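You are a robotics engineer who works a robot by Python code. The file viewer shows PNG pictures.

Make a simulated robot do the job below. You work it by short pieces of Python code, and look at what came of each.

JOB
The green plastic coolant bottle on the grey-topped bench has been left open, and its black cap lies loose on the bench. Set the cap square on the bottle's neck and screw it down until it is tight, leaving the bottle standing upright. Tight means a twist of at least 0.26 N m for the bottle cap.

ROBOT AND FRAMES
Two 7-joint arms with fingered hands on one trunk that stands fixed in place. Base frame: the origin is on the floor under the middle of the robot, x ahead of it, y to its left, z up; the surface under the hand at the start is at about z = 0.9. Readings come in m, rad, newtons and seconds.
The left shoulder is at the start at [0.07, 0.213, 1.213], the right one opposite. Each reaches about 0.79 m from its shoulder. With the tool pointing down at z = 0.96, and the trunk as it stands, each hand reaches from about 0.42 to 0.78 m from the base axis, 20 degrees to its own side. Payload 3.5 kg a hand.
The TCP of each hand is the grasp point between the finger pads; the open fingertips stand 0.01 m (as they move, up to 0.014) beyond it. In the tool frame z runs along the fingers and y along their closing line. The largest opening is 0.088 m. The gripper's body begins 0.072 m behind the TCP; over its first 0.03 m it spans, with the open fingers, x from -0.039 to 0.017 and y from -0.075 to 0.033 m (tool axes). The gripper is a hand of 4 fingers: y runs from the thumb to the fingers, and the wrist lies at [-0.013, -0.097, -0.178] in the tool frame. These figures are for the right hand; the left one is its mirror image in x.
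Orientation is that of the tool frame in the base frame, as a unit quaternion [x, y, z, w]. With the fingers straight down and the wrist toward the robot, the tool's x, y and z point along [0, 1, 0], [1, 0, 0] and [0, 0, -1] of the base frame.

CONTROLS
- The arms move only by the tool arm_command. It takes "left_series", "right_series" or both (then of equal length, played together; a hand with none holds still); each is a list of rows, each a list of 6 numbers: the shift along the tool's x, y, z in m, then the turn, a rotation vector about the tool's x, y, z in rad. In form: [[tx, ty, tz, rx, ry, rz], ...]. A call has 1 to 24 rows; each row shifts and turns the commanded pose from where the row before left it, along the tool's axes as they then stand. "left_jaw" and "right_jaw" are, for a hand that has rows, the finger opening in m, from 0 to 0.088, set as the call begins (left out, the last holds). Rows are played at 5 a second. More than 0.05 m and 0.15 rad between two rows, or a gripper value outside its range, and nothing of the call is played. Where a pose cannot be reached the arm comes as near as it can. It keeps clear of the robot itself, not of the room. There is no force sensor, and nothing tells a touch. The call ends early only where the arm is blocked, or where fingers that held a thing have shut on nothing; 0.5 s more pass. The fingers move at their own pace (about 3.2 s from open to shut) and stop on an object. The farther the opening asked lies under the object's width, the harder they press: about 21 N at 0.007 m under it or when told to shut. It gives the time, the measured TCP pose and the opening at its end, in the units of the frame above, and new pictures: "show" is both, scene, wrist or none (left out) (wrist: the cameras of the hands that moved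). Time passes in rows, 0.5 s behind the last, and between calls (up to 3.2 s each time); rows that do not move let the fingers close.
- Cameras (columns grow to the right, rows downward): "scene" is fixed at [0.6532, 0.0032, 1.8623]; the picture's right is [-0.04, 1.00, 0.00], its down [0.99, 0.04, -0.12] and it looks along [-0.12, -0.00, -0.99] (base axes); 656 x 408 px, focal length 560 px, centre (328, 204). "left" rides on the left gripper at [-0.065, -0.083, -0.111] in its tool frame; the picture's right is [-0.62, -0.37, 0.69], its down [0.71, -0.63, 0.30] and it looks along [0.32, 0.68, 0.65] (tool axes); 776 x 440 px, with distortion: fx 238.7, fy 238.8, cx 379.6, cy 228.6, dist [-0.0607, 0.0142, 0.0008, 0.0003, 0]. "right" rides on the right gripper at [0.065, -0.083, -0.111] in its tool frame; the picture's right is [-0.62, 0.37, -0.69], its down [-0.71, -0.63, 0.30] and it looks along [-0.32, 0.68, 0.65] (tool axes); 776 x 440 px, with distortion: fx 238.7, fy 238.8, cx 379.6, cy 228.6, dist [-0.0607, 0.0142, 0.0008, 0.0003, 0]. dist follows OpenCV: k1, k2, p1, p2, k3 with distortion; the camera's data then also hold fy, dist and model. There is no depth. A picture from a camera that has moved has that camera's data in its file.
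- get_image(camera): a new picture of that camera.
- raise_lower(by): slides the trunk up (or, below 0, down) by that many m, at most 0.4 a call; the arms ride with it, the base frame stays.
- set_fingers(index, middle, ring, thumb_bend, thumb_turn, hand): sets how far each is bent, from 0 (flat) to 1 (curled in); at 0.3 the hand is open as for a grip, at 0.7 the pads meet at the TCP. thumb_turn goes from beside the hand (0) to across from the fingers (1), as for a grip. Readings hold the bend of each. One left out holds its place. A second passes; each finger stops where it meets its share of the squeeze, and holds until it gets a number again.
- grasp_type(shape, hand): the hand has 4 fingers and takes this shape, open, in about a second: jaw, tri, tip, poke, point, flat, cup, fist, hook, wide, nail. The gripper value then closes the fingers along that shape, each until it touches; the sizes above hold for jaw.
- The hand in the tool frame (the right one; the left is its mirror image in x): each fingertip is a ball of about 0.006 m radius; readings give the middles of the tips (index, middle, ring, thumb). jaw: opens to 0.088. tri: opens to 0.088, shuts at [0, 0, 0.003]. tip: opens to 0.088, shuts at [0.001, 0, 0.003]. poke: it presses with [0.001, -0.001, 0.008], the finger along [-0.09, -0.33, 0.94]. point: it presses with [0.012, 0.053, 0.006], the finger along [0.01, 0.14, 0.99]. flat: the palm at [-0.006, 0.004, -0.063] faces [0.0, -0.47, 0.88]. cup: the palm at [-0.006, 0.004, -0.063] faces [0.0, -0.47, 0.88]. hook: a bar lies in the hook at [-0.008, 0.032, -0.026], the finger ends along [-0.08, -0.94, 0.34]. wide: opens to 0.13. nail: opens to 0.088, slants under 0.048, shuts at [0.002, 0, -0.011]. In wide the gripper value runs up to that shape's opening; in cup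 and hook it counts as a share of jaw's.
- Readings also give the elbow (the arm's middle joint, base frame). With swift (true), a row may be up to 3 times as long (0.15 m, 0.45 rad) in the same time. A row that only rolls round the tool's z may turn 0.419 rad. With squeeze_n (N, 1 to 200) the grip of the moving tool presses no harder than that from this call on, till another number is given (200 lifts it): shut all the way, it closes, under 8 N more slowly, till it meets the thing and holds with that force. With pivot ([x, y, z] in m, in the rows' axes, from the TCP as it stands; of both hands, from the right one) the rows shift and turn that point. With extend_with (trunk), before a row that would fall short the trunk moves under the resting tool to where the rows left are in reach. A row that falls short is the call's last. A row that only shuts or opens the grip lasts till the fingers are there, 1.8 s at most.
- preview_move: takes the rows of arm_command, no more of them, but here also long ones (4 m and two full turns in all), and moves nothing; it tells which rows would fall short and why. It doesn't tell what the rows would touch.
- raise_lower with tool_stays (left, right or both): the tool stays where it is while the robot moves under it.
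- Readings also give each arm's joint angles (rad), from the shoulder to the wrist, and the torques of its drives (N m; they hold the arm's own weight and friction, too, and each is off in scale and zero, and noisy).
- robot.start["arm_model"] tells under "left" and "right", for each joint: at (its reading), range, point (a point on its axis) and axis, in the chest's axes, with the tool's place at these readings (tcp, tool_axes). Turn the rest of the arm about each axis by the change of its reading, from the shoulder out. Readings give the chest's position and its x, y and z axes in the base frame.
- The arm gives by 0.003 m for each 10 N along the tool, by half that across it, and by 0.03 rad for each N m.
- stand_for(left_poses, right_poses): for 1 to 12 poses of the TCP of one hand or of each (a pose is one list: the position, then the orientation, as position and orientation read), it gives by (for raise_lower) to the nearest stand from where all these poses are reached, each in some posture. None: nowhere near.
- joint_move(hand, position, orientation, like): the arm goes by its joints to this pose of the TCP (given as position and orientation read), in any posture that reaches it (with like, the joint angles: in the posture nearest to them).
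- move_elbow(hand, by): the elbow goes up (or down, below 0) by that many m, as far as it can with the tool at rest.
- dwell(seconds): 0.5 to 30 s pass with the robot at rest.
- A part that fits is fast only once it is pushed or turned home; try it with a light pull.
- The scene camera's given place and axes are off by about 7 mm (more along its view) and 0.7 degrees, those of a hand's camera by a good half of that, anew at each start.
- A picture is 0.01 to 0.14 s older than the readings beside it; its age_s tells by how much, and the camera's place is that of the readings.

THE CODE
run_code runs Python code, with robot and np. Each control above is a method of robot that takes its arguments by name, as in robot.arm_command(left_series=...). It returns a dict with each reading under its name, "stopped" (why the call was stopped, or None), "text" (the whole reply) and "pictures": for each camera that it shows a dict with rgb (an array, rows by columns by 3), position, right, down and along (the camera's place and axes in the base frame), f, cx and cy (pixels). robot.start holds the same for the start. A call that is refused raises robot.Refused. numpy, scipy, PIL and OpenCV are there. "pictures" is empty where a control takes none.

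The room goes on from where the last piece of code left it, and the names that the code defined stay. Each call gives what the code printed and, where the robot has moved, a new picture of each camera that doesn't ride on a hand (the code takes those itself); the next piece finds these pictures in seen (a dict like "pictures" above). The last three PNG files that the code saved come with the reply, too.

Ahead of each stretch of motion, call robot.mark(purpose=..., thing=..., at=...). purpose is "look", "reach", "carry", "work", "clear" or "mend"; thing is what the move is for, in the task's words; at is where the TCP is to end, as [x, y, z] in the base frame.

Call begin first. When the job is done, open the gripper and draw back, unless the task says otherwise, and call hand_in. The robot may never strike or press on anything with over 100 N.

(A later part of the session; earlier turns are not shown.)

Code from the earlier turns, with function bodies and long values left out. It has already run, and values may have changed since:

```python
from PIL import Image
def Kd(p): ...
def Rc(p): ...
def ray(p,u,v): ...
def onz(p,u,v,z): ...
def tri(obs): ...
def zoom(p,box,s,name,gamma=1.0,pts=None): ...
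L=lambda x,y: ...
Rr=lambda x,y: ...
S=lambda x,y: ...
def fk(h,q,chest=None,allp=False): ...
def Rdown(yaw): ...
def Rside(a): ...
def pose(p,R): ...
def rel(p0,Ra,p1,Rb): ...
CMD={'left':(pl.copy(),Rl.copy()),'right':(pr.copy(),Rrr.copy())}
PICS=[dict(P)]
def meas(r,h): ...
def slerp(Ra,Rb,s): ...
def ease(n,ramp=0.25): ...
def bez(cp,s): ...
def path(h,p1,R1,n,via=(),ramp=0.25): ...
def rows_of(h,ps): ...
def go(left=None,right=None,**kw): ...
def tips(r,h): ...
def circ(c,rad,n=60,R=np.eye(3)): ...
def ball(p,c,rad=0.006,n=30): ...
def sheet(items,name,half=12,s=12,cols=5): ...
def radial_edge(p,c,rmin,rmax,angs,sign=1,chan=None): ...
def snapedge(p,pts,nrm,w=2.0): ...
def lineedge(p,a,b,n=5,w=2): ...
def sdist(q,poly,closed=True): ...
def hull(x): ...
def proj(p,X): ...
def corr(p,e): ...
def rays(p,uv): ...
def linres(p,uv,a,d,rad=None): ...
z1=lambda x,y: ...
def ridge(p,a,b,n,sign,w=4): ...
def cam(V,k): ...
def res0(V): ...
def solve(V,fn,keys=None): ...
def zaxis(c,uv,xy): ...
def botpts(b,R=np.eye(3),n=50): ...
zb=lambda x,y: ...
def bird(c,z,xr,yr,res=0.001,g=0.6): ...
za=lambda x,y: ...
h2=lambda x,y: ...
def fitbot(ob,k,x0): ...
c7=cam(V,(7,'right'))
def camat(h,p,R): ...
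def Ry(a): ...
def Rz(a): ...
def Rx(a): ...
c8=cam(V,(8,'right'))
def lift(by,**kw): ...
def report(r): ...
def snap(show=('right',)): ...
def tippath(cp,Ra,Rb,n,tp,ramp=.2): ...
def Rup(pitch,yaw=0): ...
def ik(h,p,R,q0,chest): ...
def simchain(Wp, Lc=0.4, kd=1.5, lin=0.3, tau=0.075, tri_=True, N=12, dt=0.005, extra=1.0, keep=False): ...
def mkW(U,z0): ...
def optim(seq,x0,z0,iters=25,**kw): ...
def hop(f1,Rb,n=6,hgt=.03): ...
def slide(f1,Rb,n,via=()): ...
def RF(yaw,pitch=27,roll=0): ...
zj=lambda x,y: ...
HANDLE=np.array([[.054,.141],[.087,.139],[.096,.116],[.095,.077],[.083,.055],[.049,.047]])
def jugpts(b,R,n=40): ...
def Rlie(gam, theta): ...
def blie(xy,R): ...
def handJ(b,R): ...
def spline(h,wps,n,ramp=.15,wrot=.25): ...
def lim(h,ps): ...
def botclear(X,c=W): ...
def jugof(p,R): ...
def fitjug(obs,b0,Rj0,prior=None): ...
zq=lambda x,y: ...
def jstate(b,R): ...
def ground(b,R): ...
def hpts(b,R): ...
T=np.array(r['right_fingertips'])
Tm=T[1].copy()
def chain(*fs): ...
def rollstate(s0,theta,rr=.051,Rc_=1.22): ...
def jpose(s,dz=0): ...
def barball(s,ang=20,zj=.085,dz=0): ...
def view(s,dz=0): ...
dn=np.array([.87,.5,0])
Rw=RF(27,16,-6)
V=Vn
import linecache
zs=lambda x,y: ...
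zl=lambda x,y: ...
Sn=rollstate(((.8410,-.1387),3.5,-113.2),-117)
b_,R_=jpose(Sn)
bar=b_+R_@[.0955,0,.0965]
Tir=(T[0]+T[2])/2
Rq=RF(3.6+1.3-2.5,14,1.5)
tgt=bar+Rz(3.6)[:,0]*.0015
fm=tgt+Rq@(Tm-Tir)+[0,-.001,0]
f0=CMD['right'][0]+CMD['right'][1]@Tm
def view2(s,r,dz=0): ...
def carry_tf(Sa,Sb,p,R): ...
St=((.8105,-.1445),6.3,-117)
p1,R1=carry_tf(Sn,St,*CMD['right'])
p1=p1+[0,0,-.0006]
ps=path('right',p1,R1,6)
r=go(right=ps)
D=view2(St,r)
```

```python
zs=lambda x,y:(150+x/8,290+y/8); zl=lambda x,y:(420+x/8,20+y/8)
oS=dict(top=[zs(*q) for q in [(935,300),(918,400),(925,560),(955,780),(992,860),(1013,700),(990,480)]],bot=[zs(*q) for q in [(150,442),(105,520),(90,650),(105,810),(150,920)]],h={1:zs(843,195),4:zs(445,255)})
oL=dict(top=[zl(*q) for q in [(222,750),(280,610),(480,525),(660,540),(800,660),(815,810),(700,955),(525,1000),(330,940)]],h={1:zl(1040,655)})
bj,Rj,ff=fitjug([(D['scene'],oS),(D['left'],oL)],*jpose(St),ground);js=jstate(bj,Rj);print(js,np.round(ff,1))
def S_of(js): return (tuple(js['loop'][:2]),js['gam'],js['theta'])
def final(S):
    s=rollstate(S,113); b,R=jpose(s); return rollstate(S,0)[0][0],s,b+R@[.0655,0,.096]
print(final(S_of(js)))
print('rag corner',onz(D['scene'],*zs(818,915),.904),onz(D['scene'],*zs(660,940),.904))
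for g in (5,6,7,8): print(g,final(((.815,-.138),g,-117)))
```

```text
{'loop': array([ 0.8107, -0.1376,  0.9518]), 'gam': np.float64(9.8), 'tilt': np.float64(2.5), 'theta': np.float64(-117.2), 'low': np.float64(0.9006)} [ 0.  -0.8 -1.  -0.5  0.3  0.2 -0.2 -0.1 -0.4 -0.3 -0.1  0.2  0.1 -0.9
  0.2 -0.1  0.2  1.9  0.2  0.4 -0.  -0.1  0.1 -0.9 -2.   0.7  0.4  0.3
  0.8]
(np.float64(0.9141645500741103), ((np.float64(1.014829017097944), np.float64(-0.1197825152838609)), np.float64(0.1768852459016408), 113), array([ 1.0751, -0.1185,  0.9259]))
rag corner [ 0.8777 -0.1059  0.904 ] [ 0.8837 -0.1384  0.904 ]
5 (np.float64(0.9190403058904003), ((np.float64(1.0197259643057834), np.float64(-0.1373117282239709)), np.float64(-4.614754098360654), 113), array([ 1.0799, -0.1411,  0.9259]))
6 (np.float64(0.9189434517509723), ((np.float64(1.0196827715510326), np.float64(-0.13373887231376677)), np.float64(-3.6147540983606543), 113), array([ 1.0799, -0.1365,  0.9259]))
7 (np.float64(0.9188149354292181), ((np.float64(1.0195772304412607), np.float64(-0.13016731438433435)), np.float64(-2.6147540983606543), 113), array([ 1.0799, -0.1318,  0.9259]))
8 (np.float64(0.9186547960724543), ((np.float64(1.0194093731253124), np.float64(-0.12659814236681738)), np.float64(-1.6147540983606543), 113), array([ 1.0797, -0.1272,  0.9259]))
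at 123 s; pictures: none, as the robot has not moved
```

```python
Se=((.8112,-.1365),7.0,-117); b_,R_=jpose(Se); c4=hpts(b_,R_)[4]
st=c4+Rz(7)@[-.0165,-.006,0]; st[2]=.9078; st+=[0,-.0015,0]
f0=CMD['right'][0]+CMD['right'][1]@Tm; Rc0=CMD['right'][1]
fa=f0+Rz(8)@[0,.008,0]
ps=chain(lambda:slide(fa,Rc0,3),lambda:slide(fa+[0,0,.006],Rc0,1),lambda:slide(st,Rw,7,via=[fa+[0,0,.03],st+[-.005,.01,.05],st+[-.012,-.005,.012]]))
for p,R in ps: print(np.round(p+T[:3]@R.T,4).tolist())
robot.mark(purpose='mend',thing='clear jug, to fetch the black cap',at=ps[-1][0].tolist())
r=go(right=ps); print(tips(r,'right'))
D=view2(Se,r)
```

```text
[[0.7247, -0.1335, 0.9191], [0.734, -0.1492, 0.9149], [0.729, -0.1663, 0.9187]]
[[0.7243, -0.1305, 0.9191], [0.7335, -0.1462, 0.9149], [0.7286, -0.1633, 0.9187]]
[[0.7239, -0.128, 0.9191], [0.7332, -0.1438, 0.9149], [0.7283, -0.1609, 0.9187]]
[[0.7239, -0.128, 0.9251], [0.7332, -0.1438, 0.9209], [0.7283, -0.1609, 0.9247]]
[[0.7233, -0.129, 0.9303], [0.733, -0.1445, 0.9262], [0.7284, -0.1617, 0.9301]]
[[0.7197, -0.1384, 0.9413], [0.7304, -0.1534, 0.9377], [0.727, -0.1707, 0.9419]]
[[0.7147, -0.1529, 0.9446], [0.7264, -0.1672, 0.9414], [0.7241, -0.1847, 0.946]]
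[[0.71, -0.1674, 0.9398], [0.7227, -0.1809, 0.937], [0.7215, -0.1984, 0.9419]]
[[0.7075, -0.1783, 0.9285], [0.7211, -0.191, 0.9261], [0.721, -0.2084, 0.9314]]
[[0.7095, -0.1831, 0.9141], [0.724, -0.1949, 0.9122], [0.725, -0.2122, 0.9178]]
[[0.7122, -0.1827, 0.9096], [0.727, -0.1941, 0.9078], [0.7284, -0.2113, 0.9135]]
t 125.3 stopped None chest [0.0046, -0.0004, 1.0226]
right [ 0.6569 -0.2218  0.8773] err mm [-0.5  0.7 -0.2] rot [0.0017 0.0007 0.0011] w 0.1358 bend [0.06, 0.08, 0.08, 0.05, 0.02]
   tips [[0.0072, 0.0734, -0.0133], [-0.0085, 0.0803, -0.0077], [-0.0259, 0.0749, -0.0134], [0.0892, -0.0362, -0.0736]]
   q [2.238, 0.639, 0.546, 1.55, 0.162, -0.031, -1.049] tau [13.49, -2.16, 5.62, -3.33, -0.88, 0.48, 0.09]
[[ 0.7117 -0.182   0.9094]
 [ 0.7262 -0.1925  0.9076]
 [ 0.7279 -0.2106  0.9133]
 [ 0.5646 -0.1623  0.9286]]
at 125 s; pictures: scene, b.png, a.png
```

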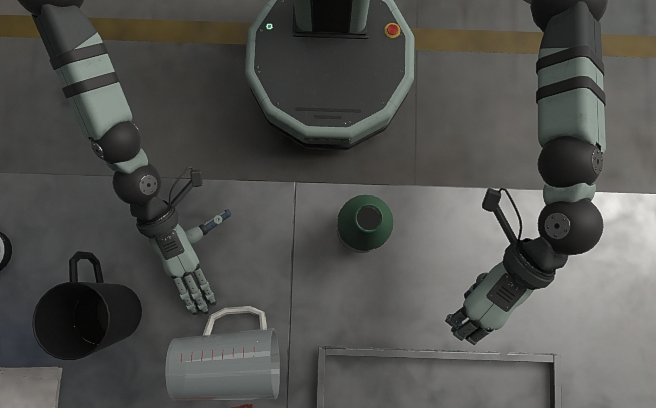

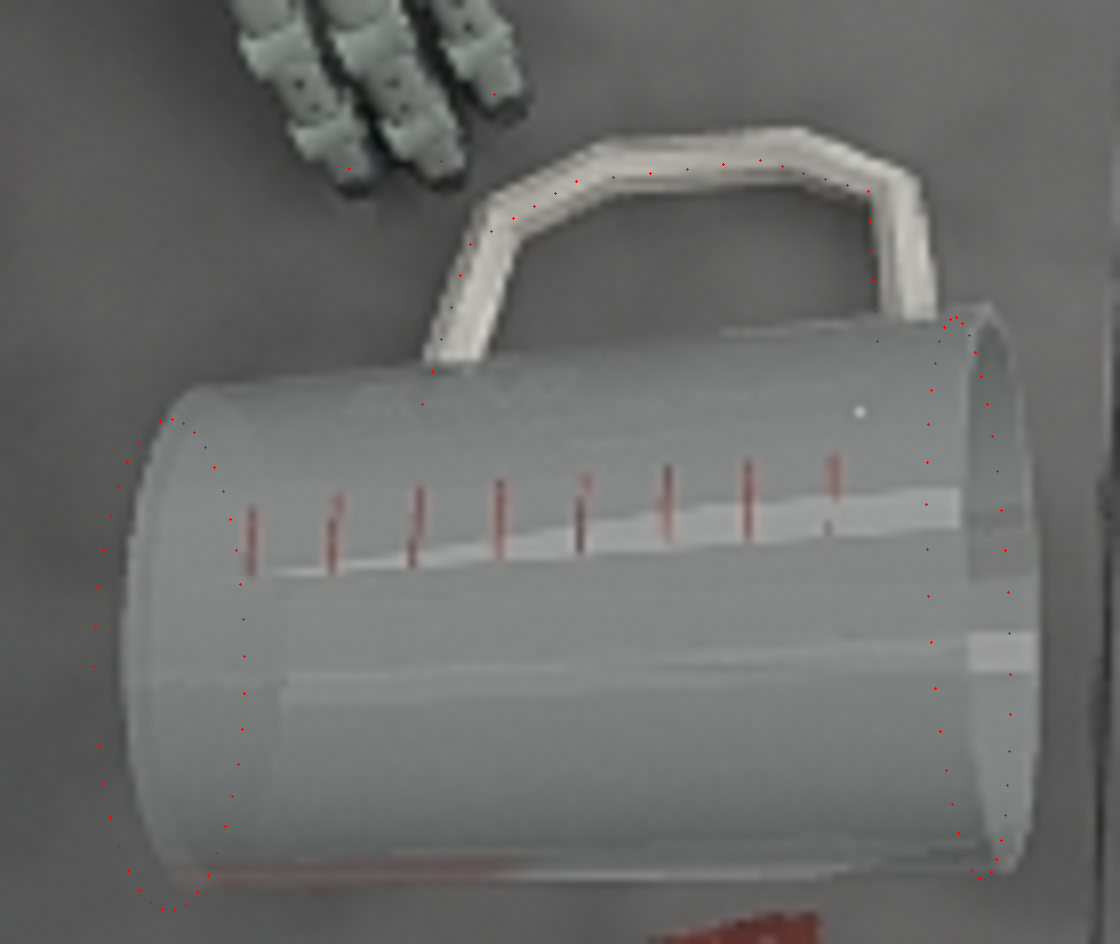

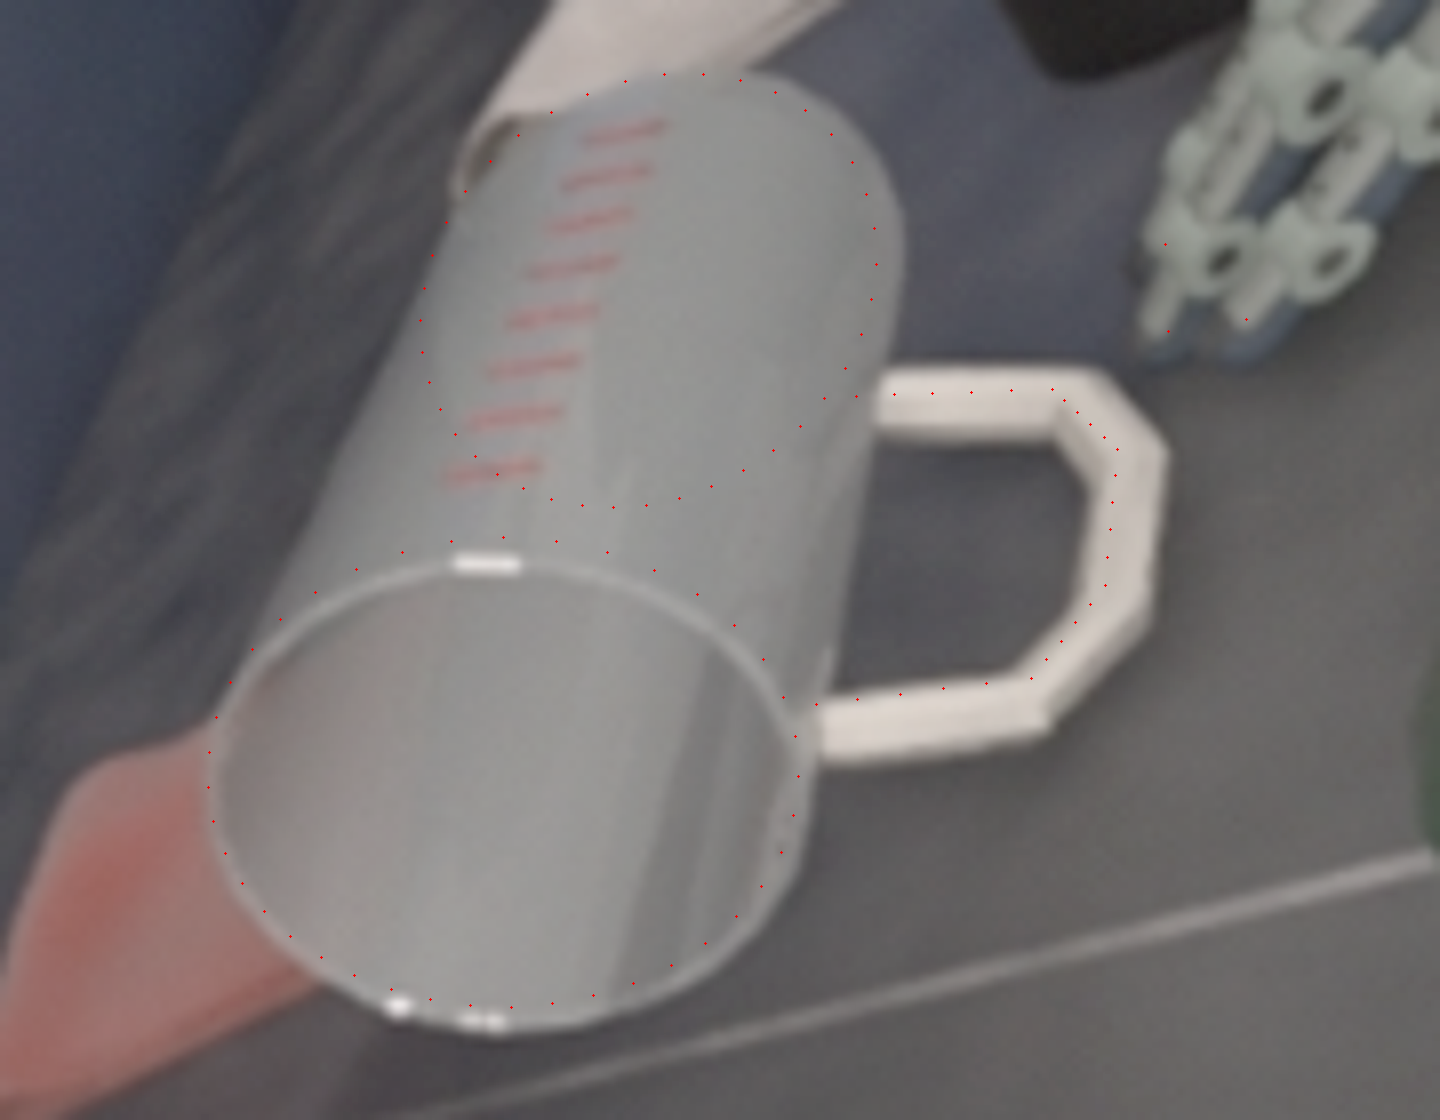

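```python
oS=dict(top=[zs(*q) for q in [(988,305),(965,400),(962,560),(978,780),(1005,872),(1038,700),(1025,450)]],bot=[zs(*q) for q in [(195,388),(145,470),(123,620),(135,790),(170,865)]],h={1:zs(897,192),2:zs(795,155),3:zs(605,167),4:zs(502,220)})
oL=dict(top=[zl(*q) for q in [(212,780),(270,640),(485,565),(650,590),(780,700),(800,830),(690,975),(490,1022),(310,955)]],h={1:zl(1035,708),2:zl(1115,608),3:zl(1130,468),4:zl(1080,402)})
bj,Rj,ff=fitjug([(D['scene'],oS),(D['left'],oL)],*jpose(Se),ground);js=jstate(bj,Rj);print(js,np.round(ff,1))
S1=S_of(js); print(final(S1)); Hh=hpts(bj,Rj); print(Hh)
print(tri([(D['scene'],*oS['h'][4]),(D['left'],*oL['h'][4])]))
tm=tips(r,'right')[1]; print('rel',Rz(-S1[1])@(tm-Hh[4]))
for t in (-117,-110,-100,-90,-80,-70,-60): print(t,hpts(*jpose(rollstate(S1,t)))[[4,3]].round(4).tolist())
```

```text
{'loop': array([ 0.8074, -0.1312,  0.9515]), 'gam': np.float64(5.6), 'tilt': np.float64(2.3), 'theta': np.float64(-117.5), 'low': np.float64(0.9004)} [ 0.1 -0.2 -0.4 -0.3  0.4  0.6  0.1  0.2  0.1  0.2  0.3 -0.3  0.4 -0.8
  0.1 -0.5  0.5 -0.3  0.2  0.1 -0.4  0.5 -0.8 -0.   0.4  0.1 -0.   0.
 -0.7  0.3 -0.1  0.2  0.3  0.4  0.1 -0.5  0.2  0.2 -0.2]
(np.float64(0.9118314273833232), ((np.float64(1.0125530622759995), np.float64(-0.1283991832857663)), np.float64(-4.03565573770492), 113), array([ 1.0728, -0.1316,  0.9259]))
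[[ 0.7552 -0.0902  0.9284]
 [ 0.7262 -0.0944  0.9131]
 [ 0.7205 -0.1179  0.908 ]
 [ 0.7252 -0.1566  0.9068]
 [ 0.738  -0.1776  0.9115]
 [ 0.7688 -0.1833  0.9268]]
(array([ 0.7374, -0.1785,  0.9106]), [np.float64(0.0002675335244875448), np.float64(0.00026753352448743544)])
rel [-0.0132 -0.0136 -0.0039]
-117 [[0.7381, -0.1775, 0.9121], [0.7253, -0.1565, 0.9076]]
-110 [[0.74, -0.1774, 0.9214], [0.7268, -0.1563, 0.9182]]
-100 [[0.7449, -0.1769, 0.9354], [0.7312, -0.1559, 0.9342]]
-90 [[0.7522, -0.1763, 0.9498], [0.7385, -0.1554, 0.9507]]
-80 [[0.762, -0.1756, 0.9642], [0.7487, -0.1546, 0.9672]]
-70 [[0.7744, -0.1748, 0.9781], [0.7617, -0.1537, 0.9832]]
-60 [[0.789, -0.1739, 0.9912], [0.7775, -0.1528, 0.9982]]
at 125 s; pictures: none, as the robot has not moved
```

```python
def relpt(S,t,rel,k=4):
    s=rollstate(S,t); return hpts(*jpose(s))[k]+Rz(s[1])@np.array(rel)
Tm=np.array(r['right_fingertips'][1]); off=np.array([0,-.0015,0])
wp=[(-117.5,(-.0140,-.008,-.0042)),(-117.5,(-.0125,-.004,-.0042)),(-117,(-.009,-.003,-.0043)),(-114,(-.0065,-.003,-.0045)),(-109.5,(-.004,-.003,-.005)),(-103,(-.0015,-.003,-.006)),(-95,(.0005,-.002,-.007)),(-86,(.002,0,-.008)),(-79,(.002,.003,-.0095)),(-76,(.002,.005,-.0105))]
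ps=[]
for i,(t,rel) in enumerate(wp):
    u=max(0,(t+112)/36); R=slerp(Rw,RF(22,26,-4),u); f=relpt(S1,t,rel)+off; ps.append((f-R@Tm,R)); print(t,f.round(4))
print(lim('right',ps))
robot.mark(purpose='mend',thing='clear jug, to fetch the black cap',at=ps[-1][0].tolist())
r=go(right=ps); print(tips(r,'right'))
S2=((S1[0][0]+.009,S1[0][1]+.001),S1[1],S1[2])
D=view2(rollstate(S2,-76),r)
```

```text
-117.5 [ 0.7248 -0.1884  0.9073]
-117.5 [ 0.7259 -0.1843  0.9073]
-117 [ 0.7294 -0.1829  0.9078]
-114 [ 0.7326 -0.1826  0.9116]
-109.5 [ 0.7365 -0.1822  0.9171]
-103 [ 0.742  -0.1817  0.9251]
-95 [ 0.7489 -0.1801  0.9356]
-86 [ 0.7578 -0.1774  0.9476]
-79 [ 0.765  -0.1739  0.9561]
-76 [ 0.7683 -0.1717  0.9593]
Traceback (most recent call last):
  File "code82", line 8, in <module>
    print(lim('right',ps))
          ~~~^^^^^^^^^^^^
  File "code50", line 13, in lim
    a=np.array(rows_of(h,ps)); return round(np.linalg.norm(a[:,:3],axis=1).max(),3),round(np.linalg.norm(a[:,3:],axis=1).max(),3)
               ~~~~~~~^^^^^^
  File "code6", line 18, in rows_of
    for p,R in ps: out.append(rel(p0,Ra,p,R)); p0,Ra=np.array(p),R
                              ~~~^^^^^^^^^^^
TypeError: 'tuple' object is not callable
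at 125 s; pictures: none, as the robot has not moved
```

```python
import ast,types
src=''.join(linecache.cache['code6'][2])
for n_ in ast.parse(src).body:
    if isinstance(n_,ast.FunctionDef) and n_.name=='rel': s_=ast.get_source_segment(src,n_); print(s_); exec(s_,globals())
FUNCS={k:v for k,v in globals().items() if isinstance(v,types.FunctionType)}; print(sorted(FUNCS))
print(lim('right',ps))
robot.mark(purpose='mend',thing='clear jug, to fetch the black cap',at=ps[-1][0].tolist())
r=go(right=ps); print(tips(r,'right'))
S2=((S1[0][0]+.009,S1[0][1]+.001),S1[1],S1[2])
D=view2(rollstate(S2,-76),r)
```

```text
['F', 'Kd', 'L', 'RF', 'Rc', 'Rdown', 'Rlie', 'Rr', 'Rside', 'Rup', 'Rx', 'Ry', 'Rz', 'S', 'S_of', 'ball', 'barball', 'bez', 'bird', 'blie', 'botclear', 'botpts', 'cam', 'camat', 'carry_tf', 'chain', 'circ', 'corr', 'ease', 'final', 'fitbot', 'fitjug', 'fk', 'gaussian_filter', 'go', 'ground', 'h2', 'handJ', 'hop', 'hpts', 'hull', 'ik', 'jpose', 'jstate', 'jugof', 'jugpts', 'least_squares', 'lift', 'lim', 'lineedge', 'linres', 'map_coordinates', 'meas', 'minimize', 'mkW', 'onz', 'optim', 'path', 'pose', 'proj', 'radial_edge', 'ray', 'rays', 'relpt', 'report', 'res0', 'ridge', 'rollstate', 'rows_of', 'sdist', 'sheet', 'simchain', 'slerp', 'slide', 'snap', 'snapedge', 'solve', 'spline', 'tippath', 'tips', 'tri', 'view', 'view2', 'z1', 'za', 'zaxis', 'zb', 'zj', 'zl', 'zoom', 'zq', 'zs']
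Traceback (most recent call last):
  File "code83", line 6, in <module>
    print(lim('right',ps))
          ~~~^^^^^^^^^^^^
  File "code50", line 13, in lim
    a=np.array(rows_of(h,ps)); return round(np.linalg.norm(a[:,:3],axis=1).max(),3),round(np.linalg.norm(a[:,3:],axis=1).max(),3)
               ~~~~~~~^^^^^^
  File "code6", line 18, in rows_of
    for p,R in ps: out.append(rel(p0,Ra,p,R)); p0,Ra=np.array(p),R
                              ~~~^^^^^^^^^^^
TypeError: 'tuple' object is not callable
at 125 s; pictures: none, as the robot has not moved
```

```python
def restore(name):
    last=None
    for k in sorted([k for k in linecache.cache if k.startswith('code') and k[4:].isdigit()],key=lambda s:int(s[4:])):
        src=''.join(linecache.cache[k][2])
        try: body=ast.parse(src).body
        except SyntaxError: continue
        for n_ in body:
            if isinstance(n_,ast.FunctionDef) and n_.name==name: last=ast.get_source_segment(src,n_)
    print(last); exec(last,globals())
restore('rel'); FUNCS['rel']=rel
print(lim('right',ps))
robot.mark(purpose='mend',thing='clear jug, to fetch the black cap',at=ps[-1][0].tolist())
r=go(right=ps); print(tips(r,'right'))
S2=((S1[0][0]+.009,S1[0][1]+.001),S1[1],S1[2])
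D=view2(rollstate(S2,-76),r)
```

```text
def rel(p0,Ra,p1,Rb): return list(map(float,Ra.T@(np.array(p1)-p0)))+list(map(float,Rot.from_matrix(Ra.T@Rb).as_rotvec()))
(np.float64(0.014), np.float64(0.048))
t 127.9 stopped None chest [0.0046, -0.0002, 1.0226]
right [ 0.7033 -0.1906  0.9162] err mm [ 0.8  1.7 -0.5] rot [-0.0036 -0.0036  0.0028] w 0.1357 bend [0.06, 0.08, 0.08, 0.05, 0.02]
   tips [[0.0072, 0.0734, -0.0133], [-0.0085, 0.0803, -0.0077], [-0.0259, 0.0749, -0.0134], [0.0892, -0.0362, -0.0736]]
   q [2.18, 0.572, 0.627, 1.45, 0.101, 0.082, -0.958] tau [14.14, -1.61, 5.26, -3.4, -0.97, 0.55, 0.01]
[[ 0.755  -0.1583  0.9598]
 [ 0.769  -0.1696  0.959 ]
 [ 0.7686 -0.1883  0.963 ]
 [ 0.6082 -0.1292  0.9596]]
at 128 s; pictures: scene, b.png, a.png
```

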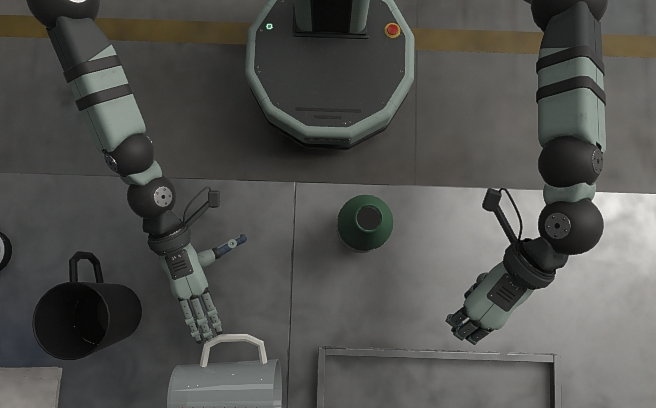

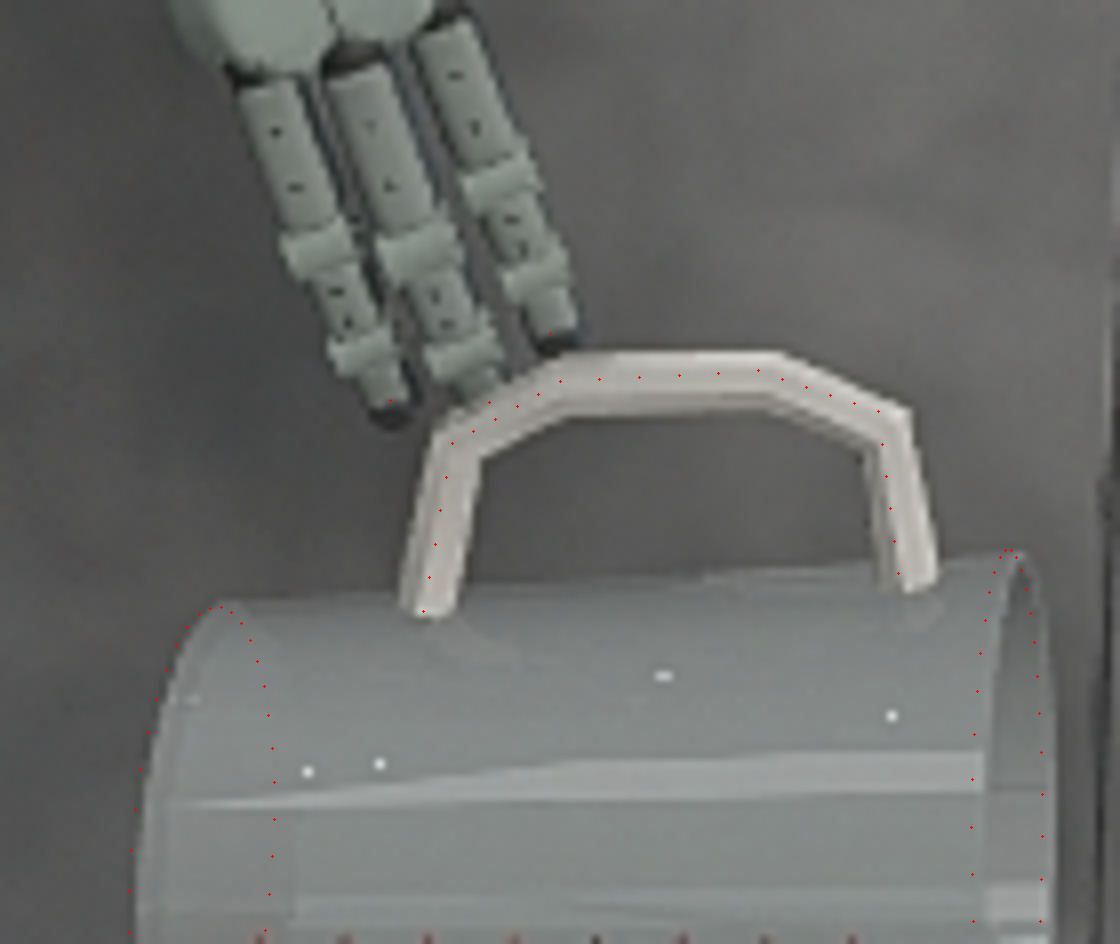

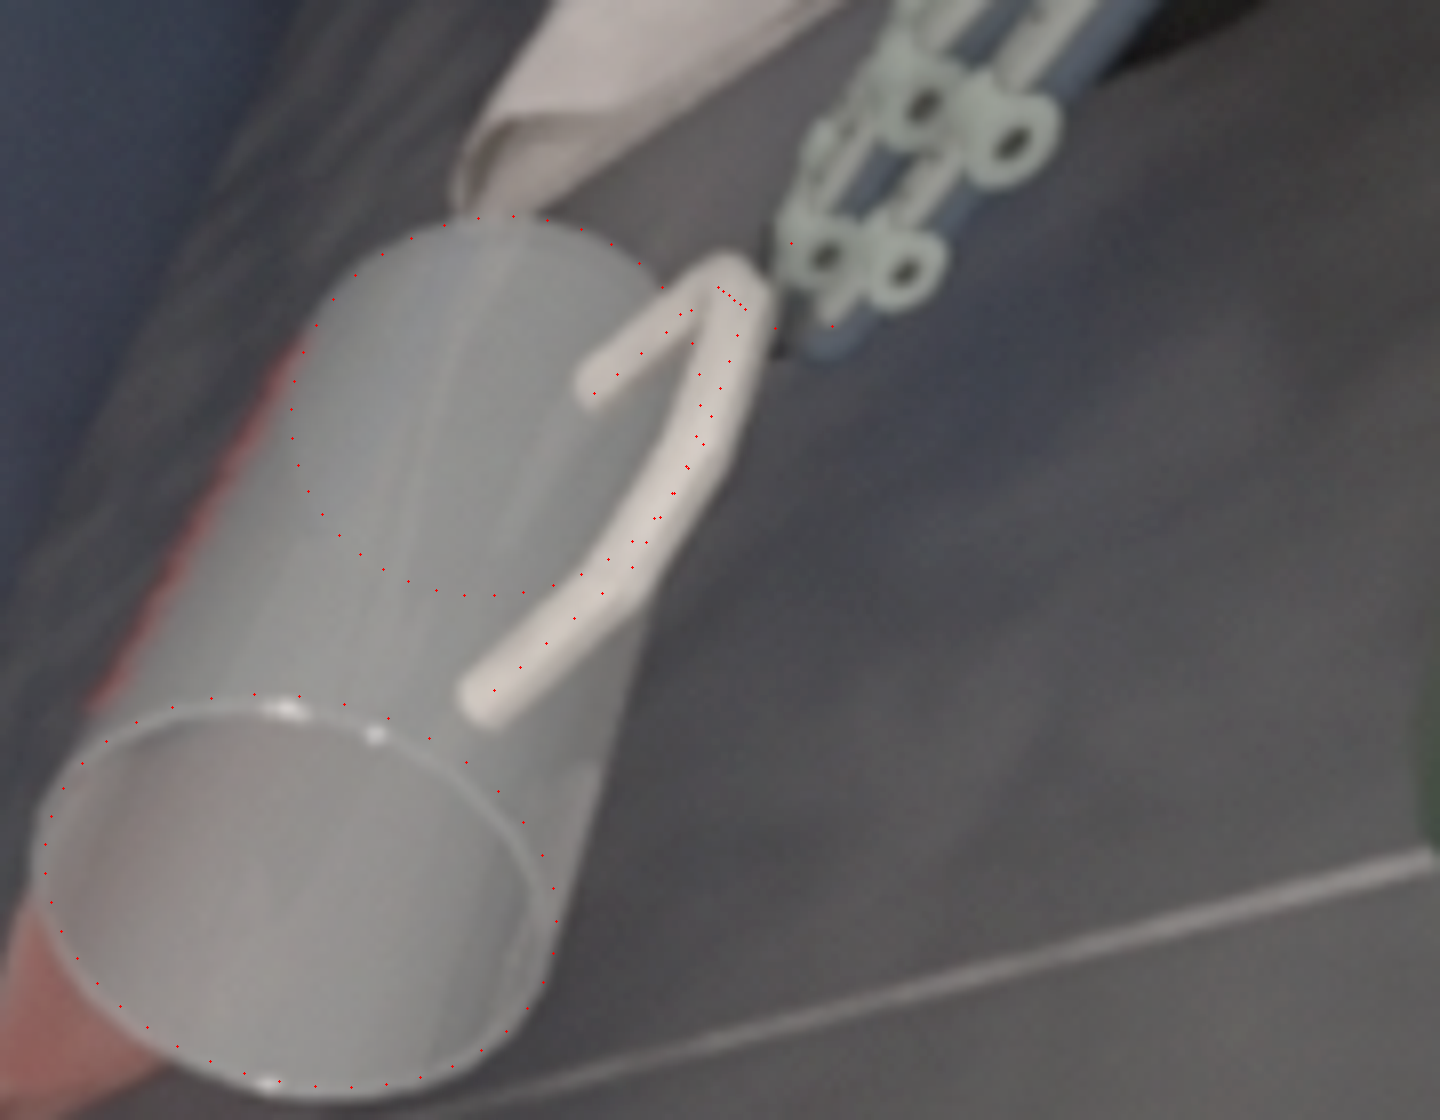

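```python
oS=dict(top=[zs(*q) for q in [(1017,552),(992,650),(982,800),(985,920),(1054,850),(1045,650)]],bot=[zs(*q) for q in [(220,602),(175,665),(145,790),(137,920)]],h={1:zs(888,428),2:zs(775,378),3:zs(570,385),4:zs(457,443)})
oL=dict(top=[zl(*q) for q in [(37,860),(90,750),(287,710),(376,735),(500,820),(548,940),(480,1050),(330,1095),(268,1085),(110,1000)]],h={4:zl(725,280),0:zl(490,697),5:zl(598,385)})
bj,Rj,ff=fitjug([(D['scene'],oS),(D['left'],oL)],*jpose(rollstate(S2,-76)),ground);js=jstate(bj,Rj);print(js,np.round(ff,1))
S3=S_of(js); print(final(S3)); Hh=hpts(bj,Rj); print(Hh)
print(Rj.T@(tips(r,'right')[1]-bj),Rj.T@(tips(r,'right')[0]-bj))
CAP=np.array([1.082,-.138,.9005])
cp_=np.vstack([circ(CAP,.0241,24),circ(CAP+[0,0,.0174],.0241,24)])
ims=[]
for c_ in (D['left'],cam(V,(29,'left')),c7,c8):
    u=proj(c_,CAP+[0,0,.009])[0].astype(int); ims.append(zoom(c_,(u[0]-25,u[1]-25,u[0]+25,u[1]+25),14,None,.5,proj(c_,cp_)))
Image.fromarray(np.vstack([np.hstack(ims[:2]),np.hstack(ims[2:])])).save('a.png')
for pt in (25,35,42,48):
  for x in (.885,.895,.903,.91):
    R=RF(8,pt); f=np.array([x,-.135,1.037]); pv=robot.preview_move(right_series=rows_of('right',[(f-R@Tm,R)])); print(pt,x,pv['text'][:110].replace('\n',' '))
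```

```text
{'loop': array([ 0.8531, -0.1255,  0.9515]), 'gam': np.float64(2.8), 'tilt': np.float64(2.4), 'theta': np.float64(-74.7), 'low': np.float64(0.9006)} [ 0.5  0.2  0.1 -0.5  0.7  0.1 -0.3  0.1  0.2  0.1  0.3 -0.6 -0.1 -0.1
  0.3 -0.1  0.5  0.   0.3  0.6 -0.4 -0.6 -0.3  0.  -0.5  0.3  0.  -0.4
 -0.9  0.5 -0.5  0.1 -0.4  0.7  0.   0.1]
(np.float64(0.919576271359588), ((np.float64(1.0201430287995266), np.float64(-0.1287751639020059)), np.float64(-5.0464754098360665), 113), array([ 1.0803, -0.133 ,  0.9259]))
[[ 0.7989 -0.0838  0.9677]
 [ 0.7673 -0.0877  0.9763]
 [ 0.7597 -0.1112  0.9777]
 [ 0.7626 -0.1501  0.9758]
 [ 0.7753 -0.1713  0.9717]
 [ 0.8084 -0.1773  0.9624]]
[ 0.0856 -0.014   0.0564] [ 0.0986 -0.0173  0.0685]
25 0.885 every row is in reach right fingertips at the last pose, as now bent (base frame): [[0.874, -0.119, 1.04], [0.
25 0.895 right hand would fall short: row 1 (row 1: the arm is stretched; short by 0.013 m and 0.017 rad; no clear post
25 0.903 right hand would fall short: row 1 (row 1: the arm is stretched; short by 0.021 m and 0.035 rad; no clear post
25 0.91 right hand would fall short: row 1 (row 1: the arm is stretched; short by 0.03 m and 0.052 rad; no clear postu
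35 0.885 every row is in reach right fingertips at the last pose, as now bent (base frame): [[0.874, -0.119, 1.038], [0
35 0.895 every row is in reach right fingertips at the last pose, as now bent (base frame): [[0.884, -0.119, 1.038], [0
35 0.903 right hand would fall short: row 1 (row 1: the arm is stretched; short by 0.005 m and 0.017 rad; the last pose
35 0.91 right hand would fall short: row 1 (row 1: the arm is stretched; short by 0.014 m and 0.017 rad; no clear post
42 0.885 every row is in reach right fingertips at the last pose, as now bent (base frame): [[0.874, -0.119, 1.037], [0
42 0.895 every row is in reach right fingertips at the last pose, as now bent (base frame): [[0.884, -0.119, 1.037], [0
42 0.903 every row is in reach right fingertips at the last pose, as now bent (base frame): [[0.892, -0.119, 1.037], [0
42 0.91 right hand would fall short: row 1 (row 1: the arm is stretched; short by 0.008 m and 0.017 rad; no clear post
48 0.885 every row is in reach right fingertips at the last pose, as now bent (base frame): [[0.874, -0.119, 1.036], [0
48 0.895 every row is in reach right fingertips at the last pose, as now bent (base frame): [[0.884, -0.119, 1.036], [0
48 0.903 every row is in reach right fingertips at the last pose, as now bent (base frame): [[0.892, -0.119, 1.036], [0
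48 0.91 right hand would fall short: row 1 (row 1: the arm is stretched; short by 0.007 m and 0.017 rad; no clear post
at 128 s; pictures: scene, a.png
```

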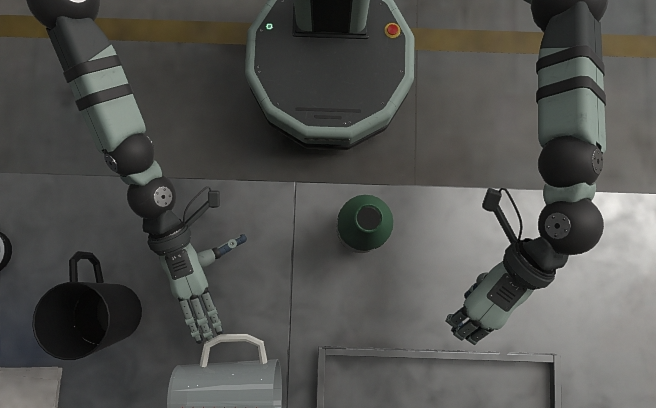

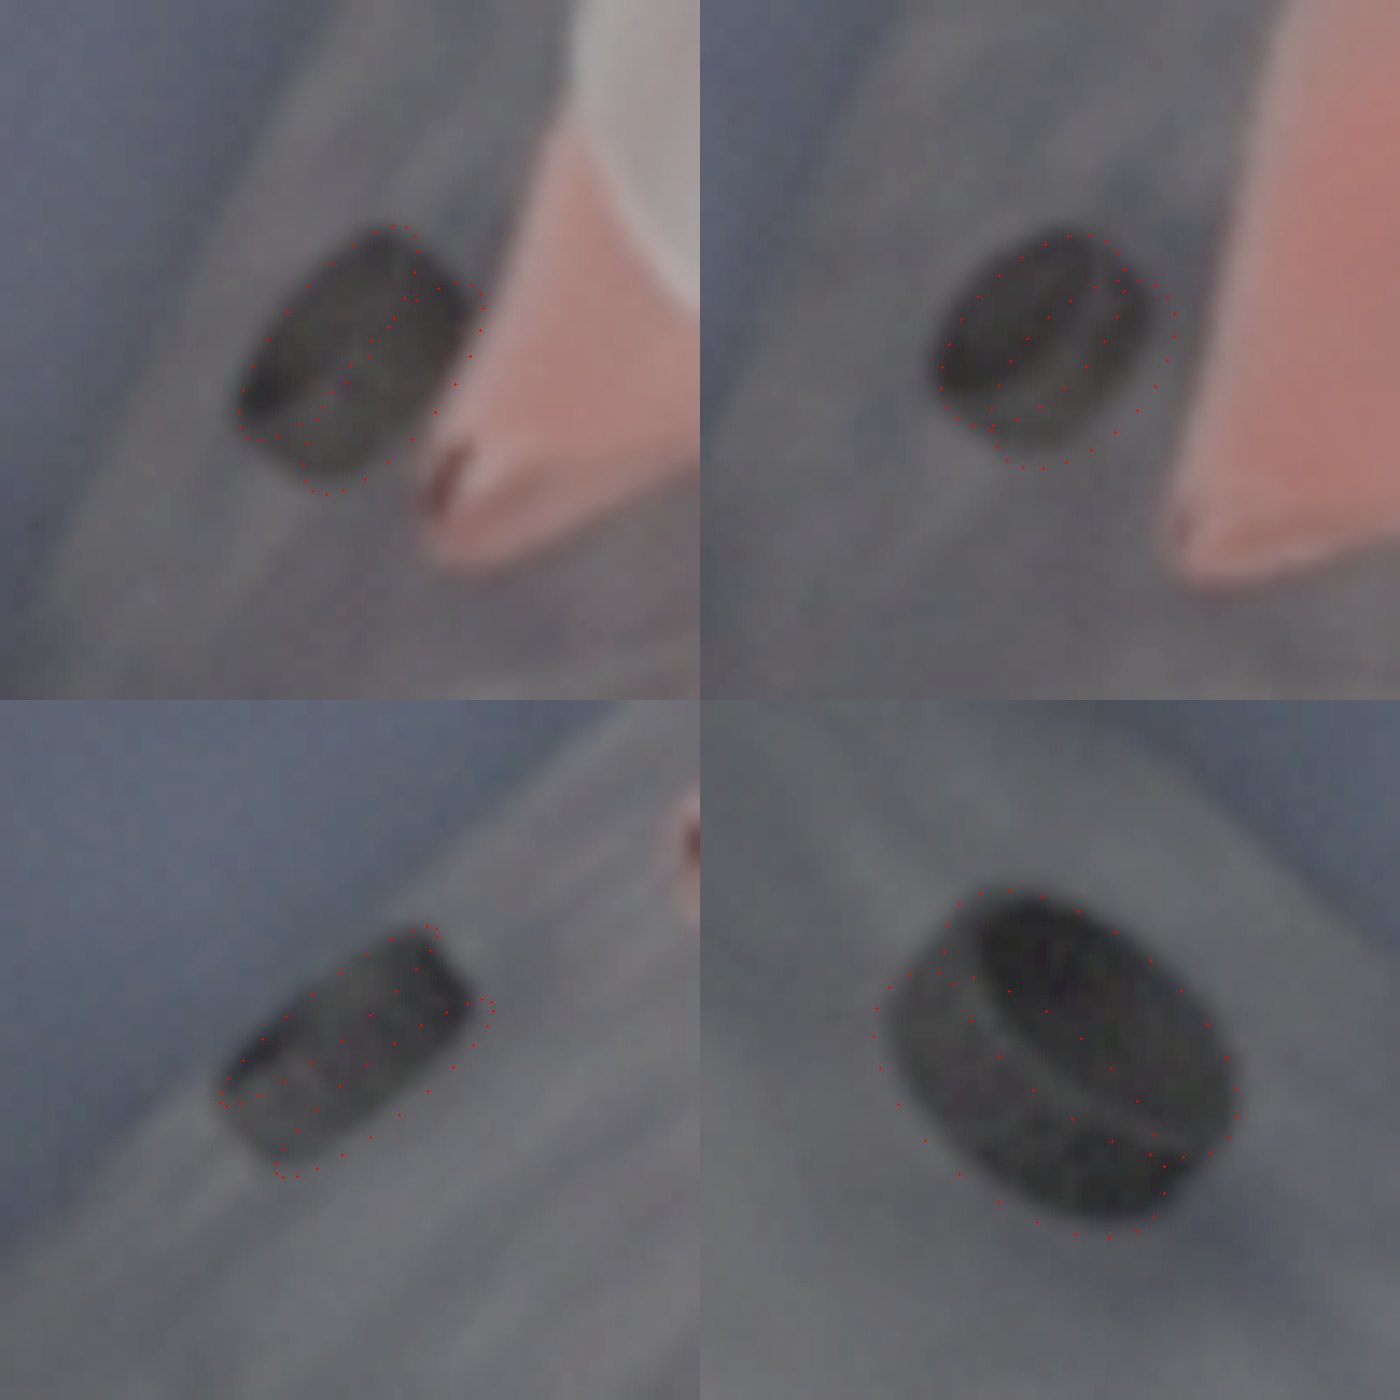

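```python
def behind(S,t,zj_,dr,dz=0,dt=.0135):
    b,R=jpose(rollstate(S,t),dz); rr=np.interp(zj_,HANDLE[::-1,1],HANDLE[::-1,0]); return b+R@[rr+dr,-dt,zj_]
ps=[]
for t,z_,dr,dz,u in [(-72,.060,.0005,0,.1),(-67,.068,-.001,0,.3),(-60,.077,-.002,0,.52),(-52,.084,-.002,.001,.75),(-45,.088,-.002,.002,.92),(-41,.089,-.002,.003,1)]:
    R=slerp(RF(22,26,-4),RF(9,33,0),u); f=behind(S3,t,z_,dr,dz)+off; ps.append((f-R@Tm,R)); print(t,f.round(4))
print(lim('right',ps))
r=go(right=ps); print(tips(r,'right'))
def view3(s,r,dz=0):
    D=snap(()); jp=np.vstack([jugpts(*jpose(s,dz)),tips(r,'right')[:3]])
    zoom(D['scene'],(150,310,290,408),8,'b.png',.8,proj(D['scene'],jp)); zoom(D['left'],(385,25,555,175),8,'a.png',.7,proj(D['left'],jp)); return D
D=view3(rollstate(S3,-41),r,.003)
```

```text
-72 [ 0.7711 -0.1674  0.9638]
-67 [ 0.774  -0.1593  0.9727]
-60 [ 0.7797 -0.1502  0.9855]
-52 [ 0.792  -0.1428  0.9987]
-45 [ 0.8043 -0.1384  1.0095]
-41 [ 0.8119 -0.1372  1.0157]
(np.float64(0.021), np.float64(0.061))
t 130.1 stopped None chest [0.0047, 0.0002, 1.0226]
right [ 0.7484 -0.1388  0.9656] err mm [ 0.2 -0.1  0.1] rot [-0.0013 -0.0026 -0.0024] w 0.1358 bend [0.06, 0.08, 0.08, 0.05, 0.02]
   tips [[0.0072, 0.0734, -0.0133], [-0.0085, 0.0803, -0.0077], [-0.0259, 0.0749, -0.0134], [0.0892, -0.0362, -0.0736]]
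   q [2.14, 0.361, 0.745, 1.295, 0.293, 0.278, -0.674] tau [15.21, 0.66, 4.87, -3.8, -0.87, 0.7, 0.01]
[[ 0.8008 -0.1233  1.0168]
 [ 0.812  -0.1374  1.016 ]
 [ 0.8071 -0.1558  1.0178]
 [ 0.6649 -0.0615  1.0073]]
at 130 s; pictures: scene, b.png, a.png
```

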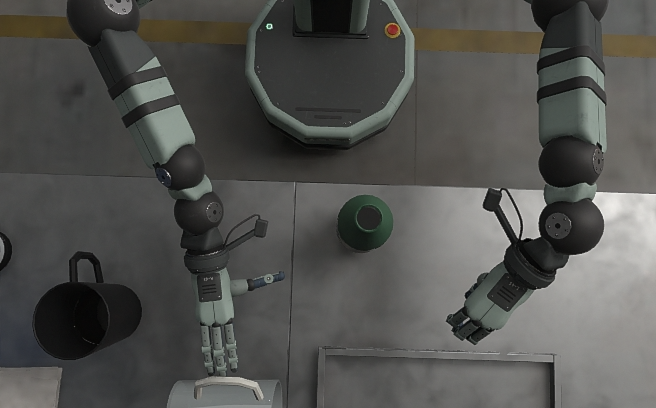

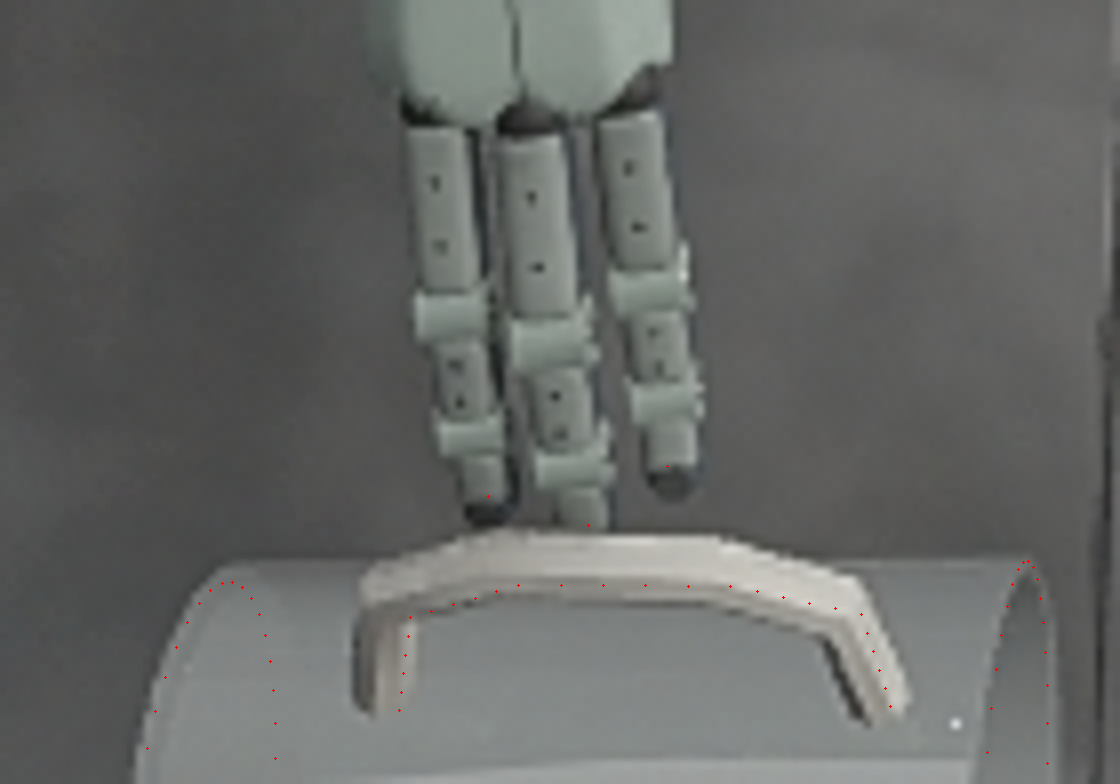

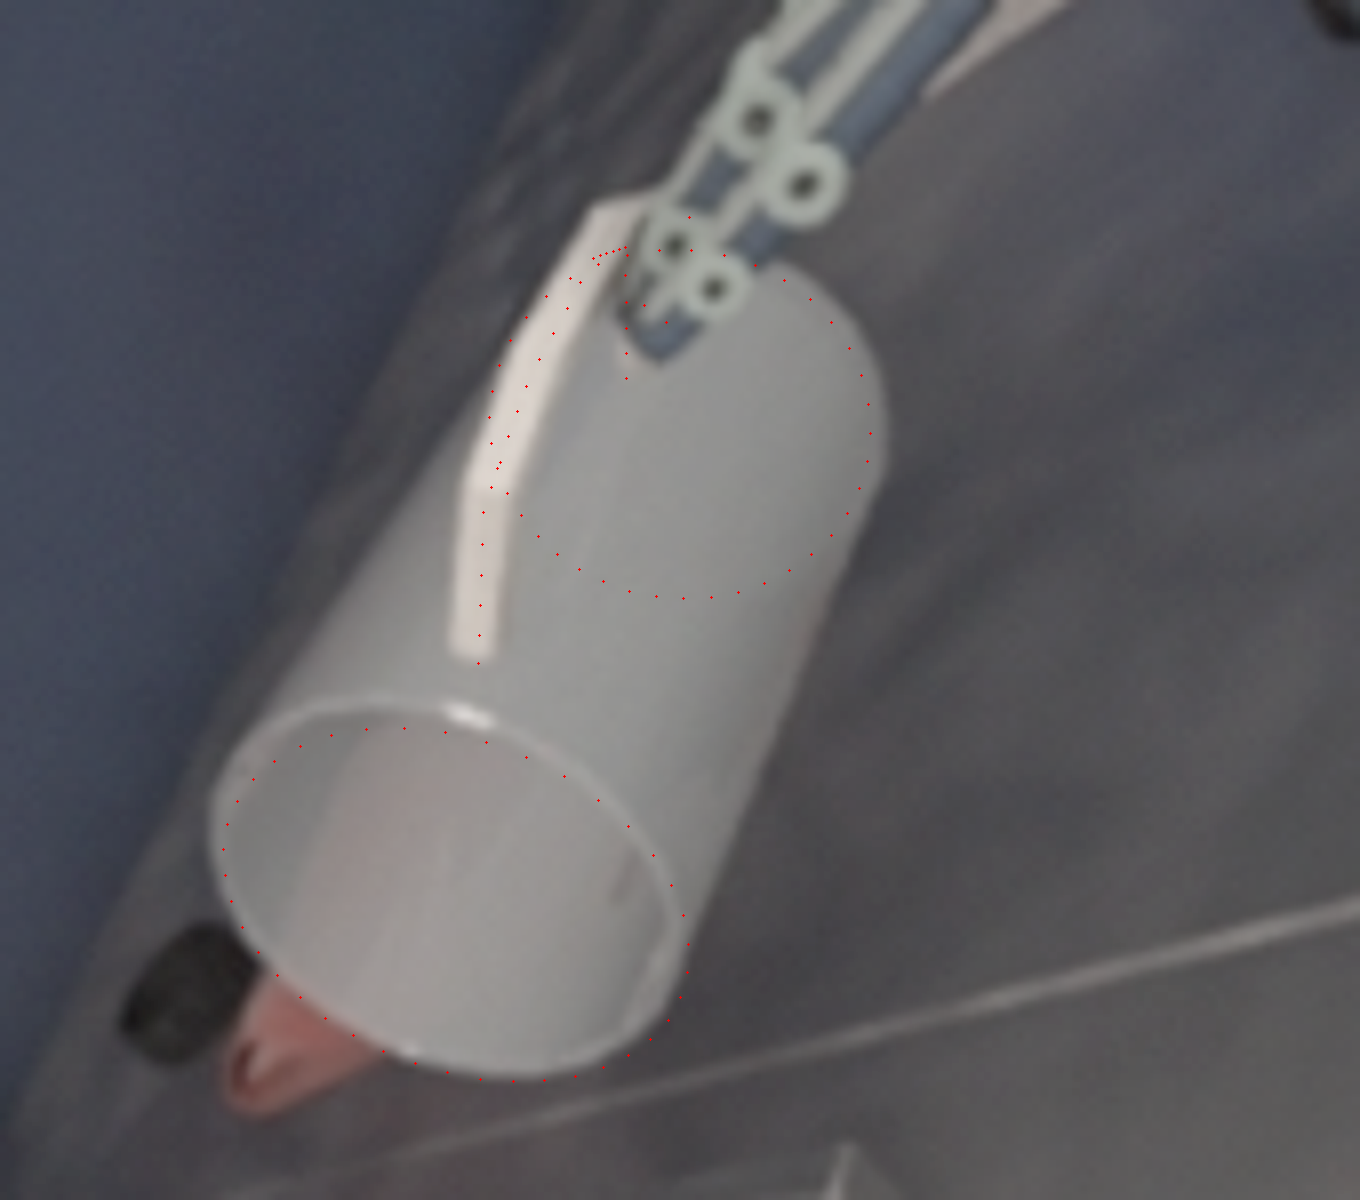

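```python
zs=lambda x,y:(150+x/8,310+y/8); zl=lambda x,y:(385+x/8,25+y/8)
oS=dict(top=[zs(*q) for q in [(1027,560),(995,640),(978,760),(1050,650),(1057,760)]],bot=[zs(*q) for q in [(235,562),(185,610),(155,690),(137,770)]],h={1:zs(845,598),2:zs(720,565),3:zs(490,560),4:zs(385,595),0:zs(882,715)})
oL=dict(top=[zl(*q) for q in [(213,830),(260,735),(370,700),(470,715),(600,790),(680,930),(630,1045),(530,1075),(400,1048),(270,965)]],bot=[zl(*q) for q in [(790,265),(860,330),(888,420),(880,480)]],h={1:zl(487,490),4:zl(615,222),0:zl(473,655)})
bj,Rj,ff=fitjug([(D['scene'],oS),(D['left'],oL)],*jpose(rollstate(S3,-41)));js=jstate(bj,Rj);print(js,np.round(ff,1),ground(bj,Rj)*.5)
S4=S_of(js); print(final(S4)); Hh=hpts(bj,Rj); print(Hh)
print(Rj.T@(tips(r,'right')[1]-bj))
ims=[zoom(cam(V,(i,'left')),(395,125,455,175),12,None,.6) for i in (len(PICS)-3,len(PICS)-1)]
Image.fromarray(np.hstack(ims)).save('a.png'); zoom(D['right'],(200,0,600,330),3,'b.png',.7,proj(D['right'],jugpts(bj,Rj)))
```

```text
{'loop': array([ 0.8804, -0.1244,  0.9571]), 'gam': np.float64(0.6), 'tilt': np.float64(4.7), 'theta': np.float64(-41.2), 'low': np.float64(0.9025)} [-0.3 -0.1 -0.3 -0.5  0.2 -0.3  0.  -0.1 -0.2  0.3  0.5 -0.2  0.6  1.1
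  0.6  1.   0.2 -0.  -1.   0.4  0.4  0.2  0.1 -0.   0.3  0.7  0.4 -0.1
  0.5  0.3  0.3  0.2  0.3 -0.4 -0.4  1.5  0.4  0.  -0.9] [1.9155 8.3041]
(np.float64(0.9170724773168937), ((np.float64(1.0175123733148486), np.float64(-0.13068147000309538)), np.float64(-5.846065573770491), 113), array([ 1.0776, -0.1358,  0.9259]))
[[ 0.8446 -0.0832  1.0013]
 [ 0.8229 -0.0875  1.026 ]
 [ 0.8172 -0.111   1.0309]
 [ 0.8182 -0.1498  1.0269]
 [ 0.8263 -0.1709  1.0161]
 [ 0.8487 -0.1766  0.9899]]
[ 0.09   -0.0125  0.0885]
at 130 s; pictures: a.png, b.png
```

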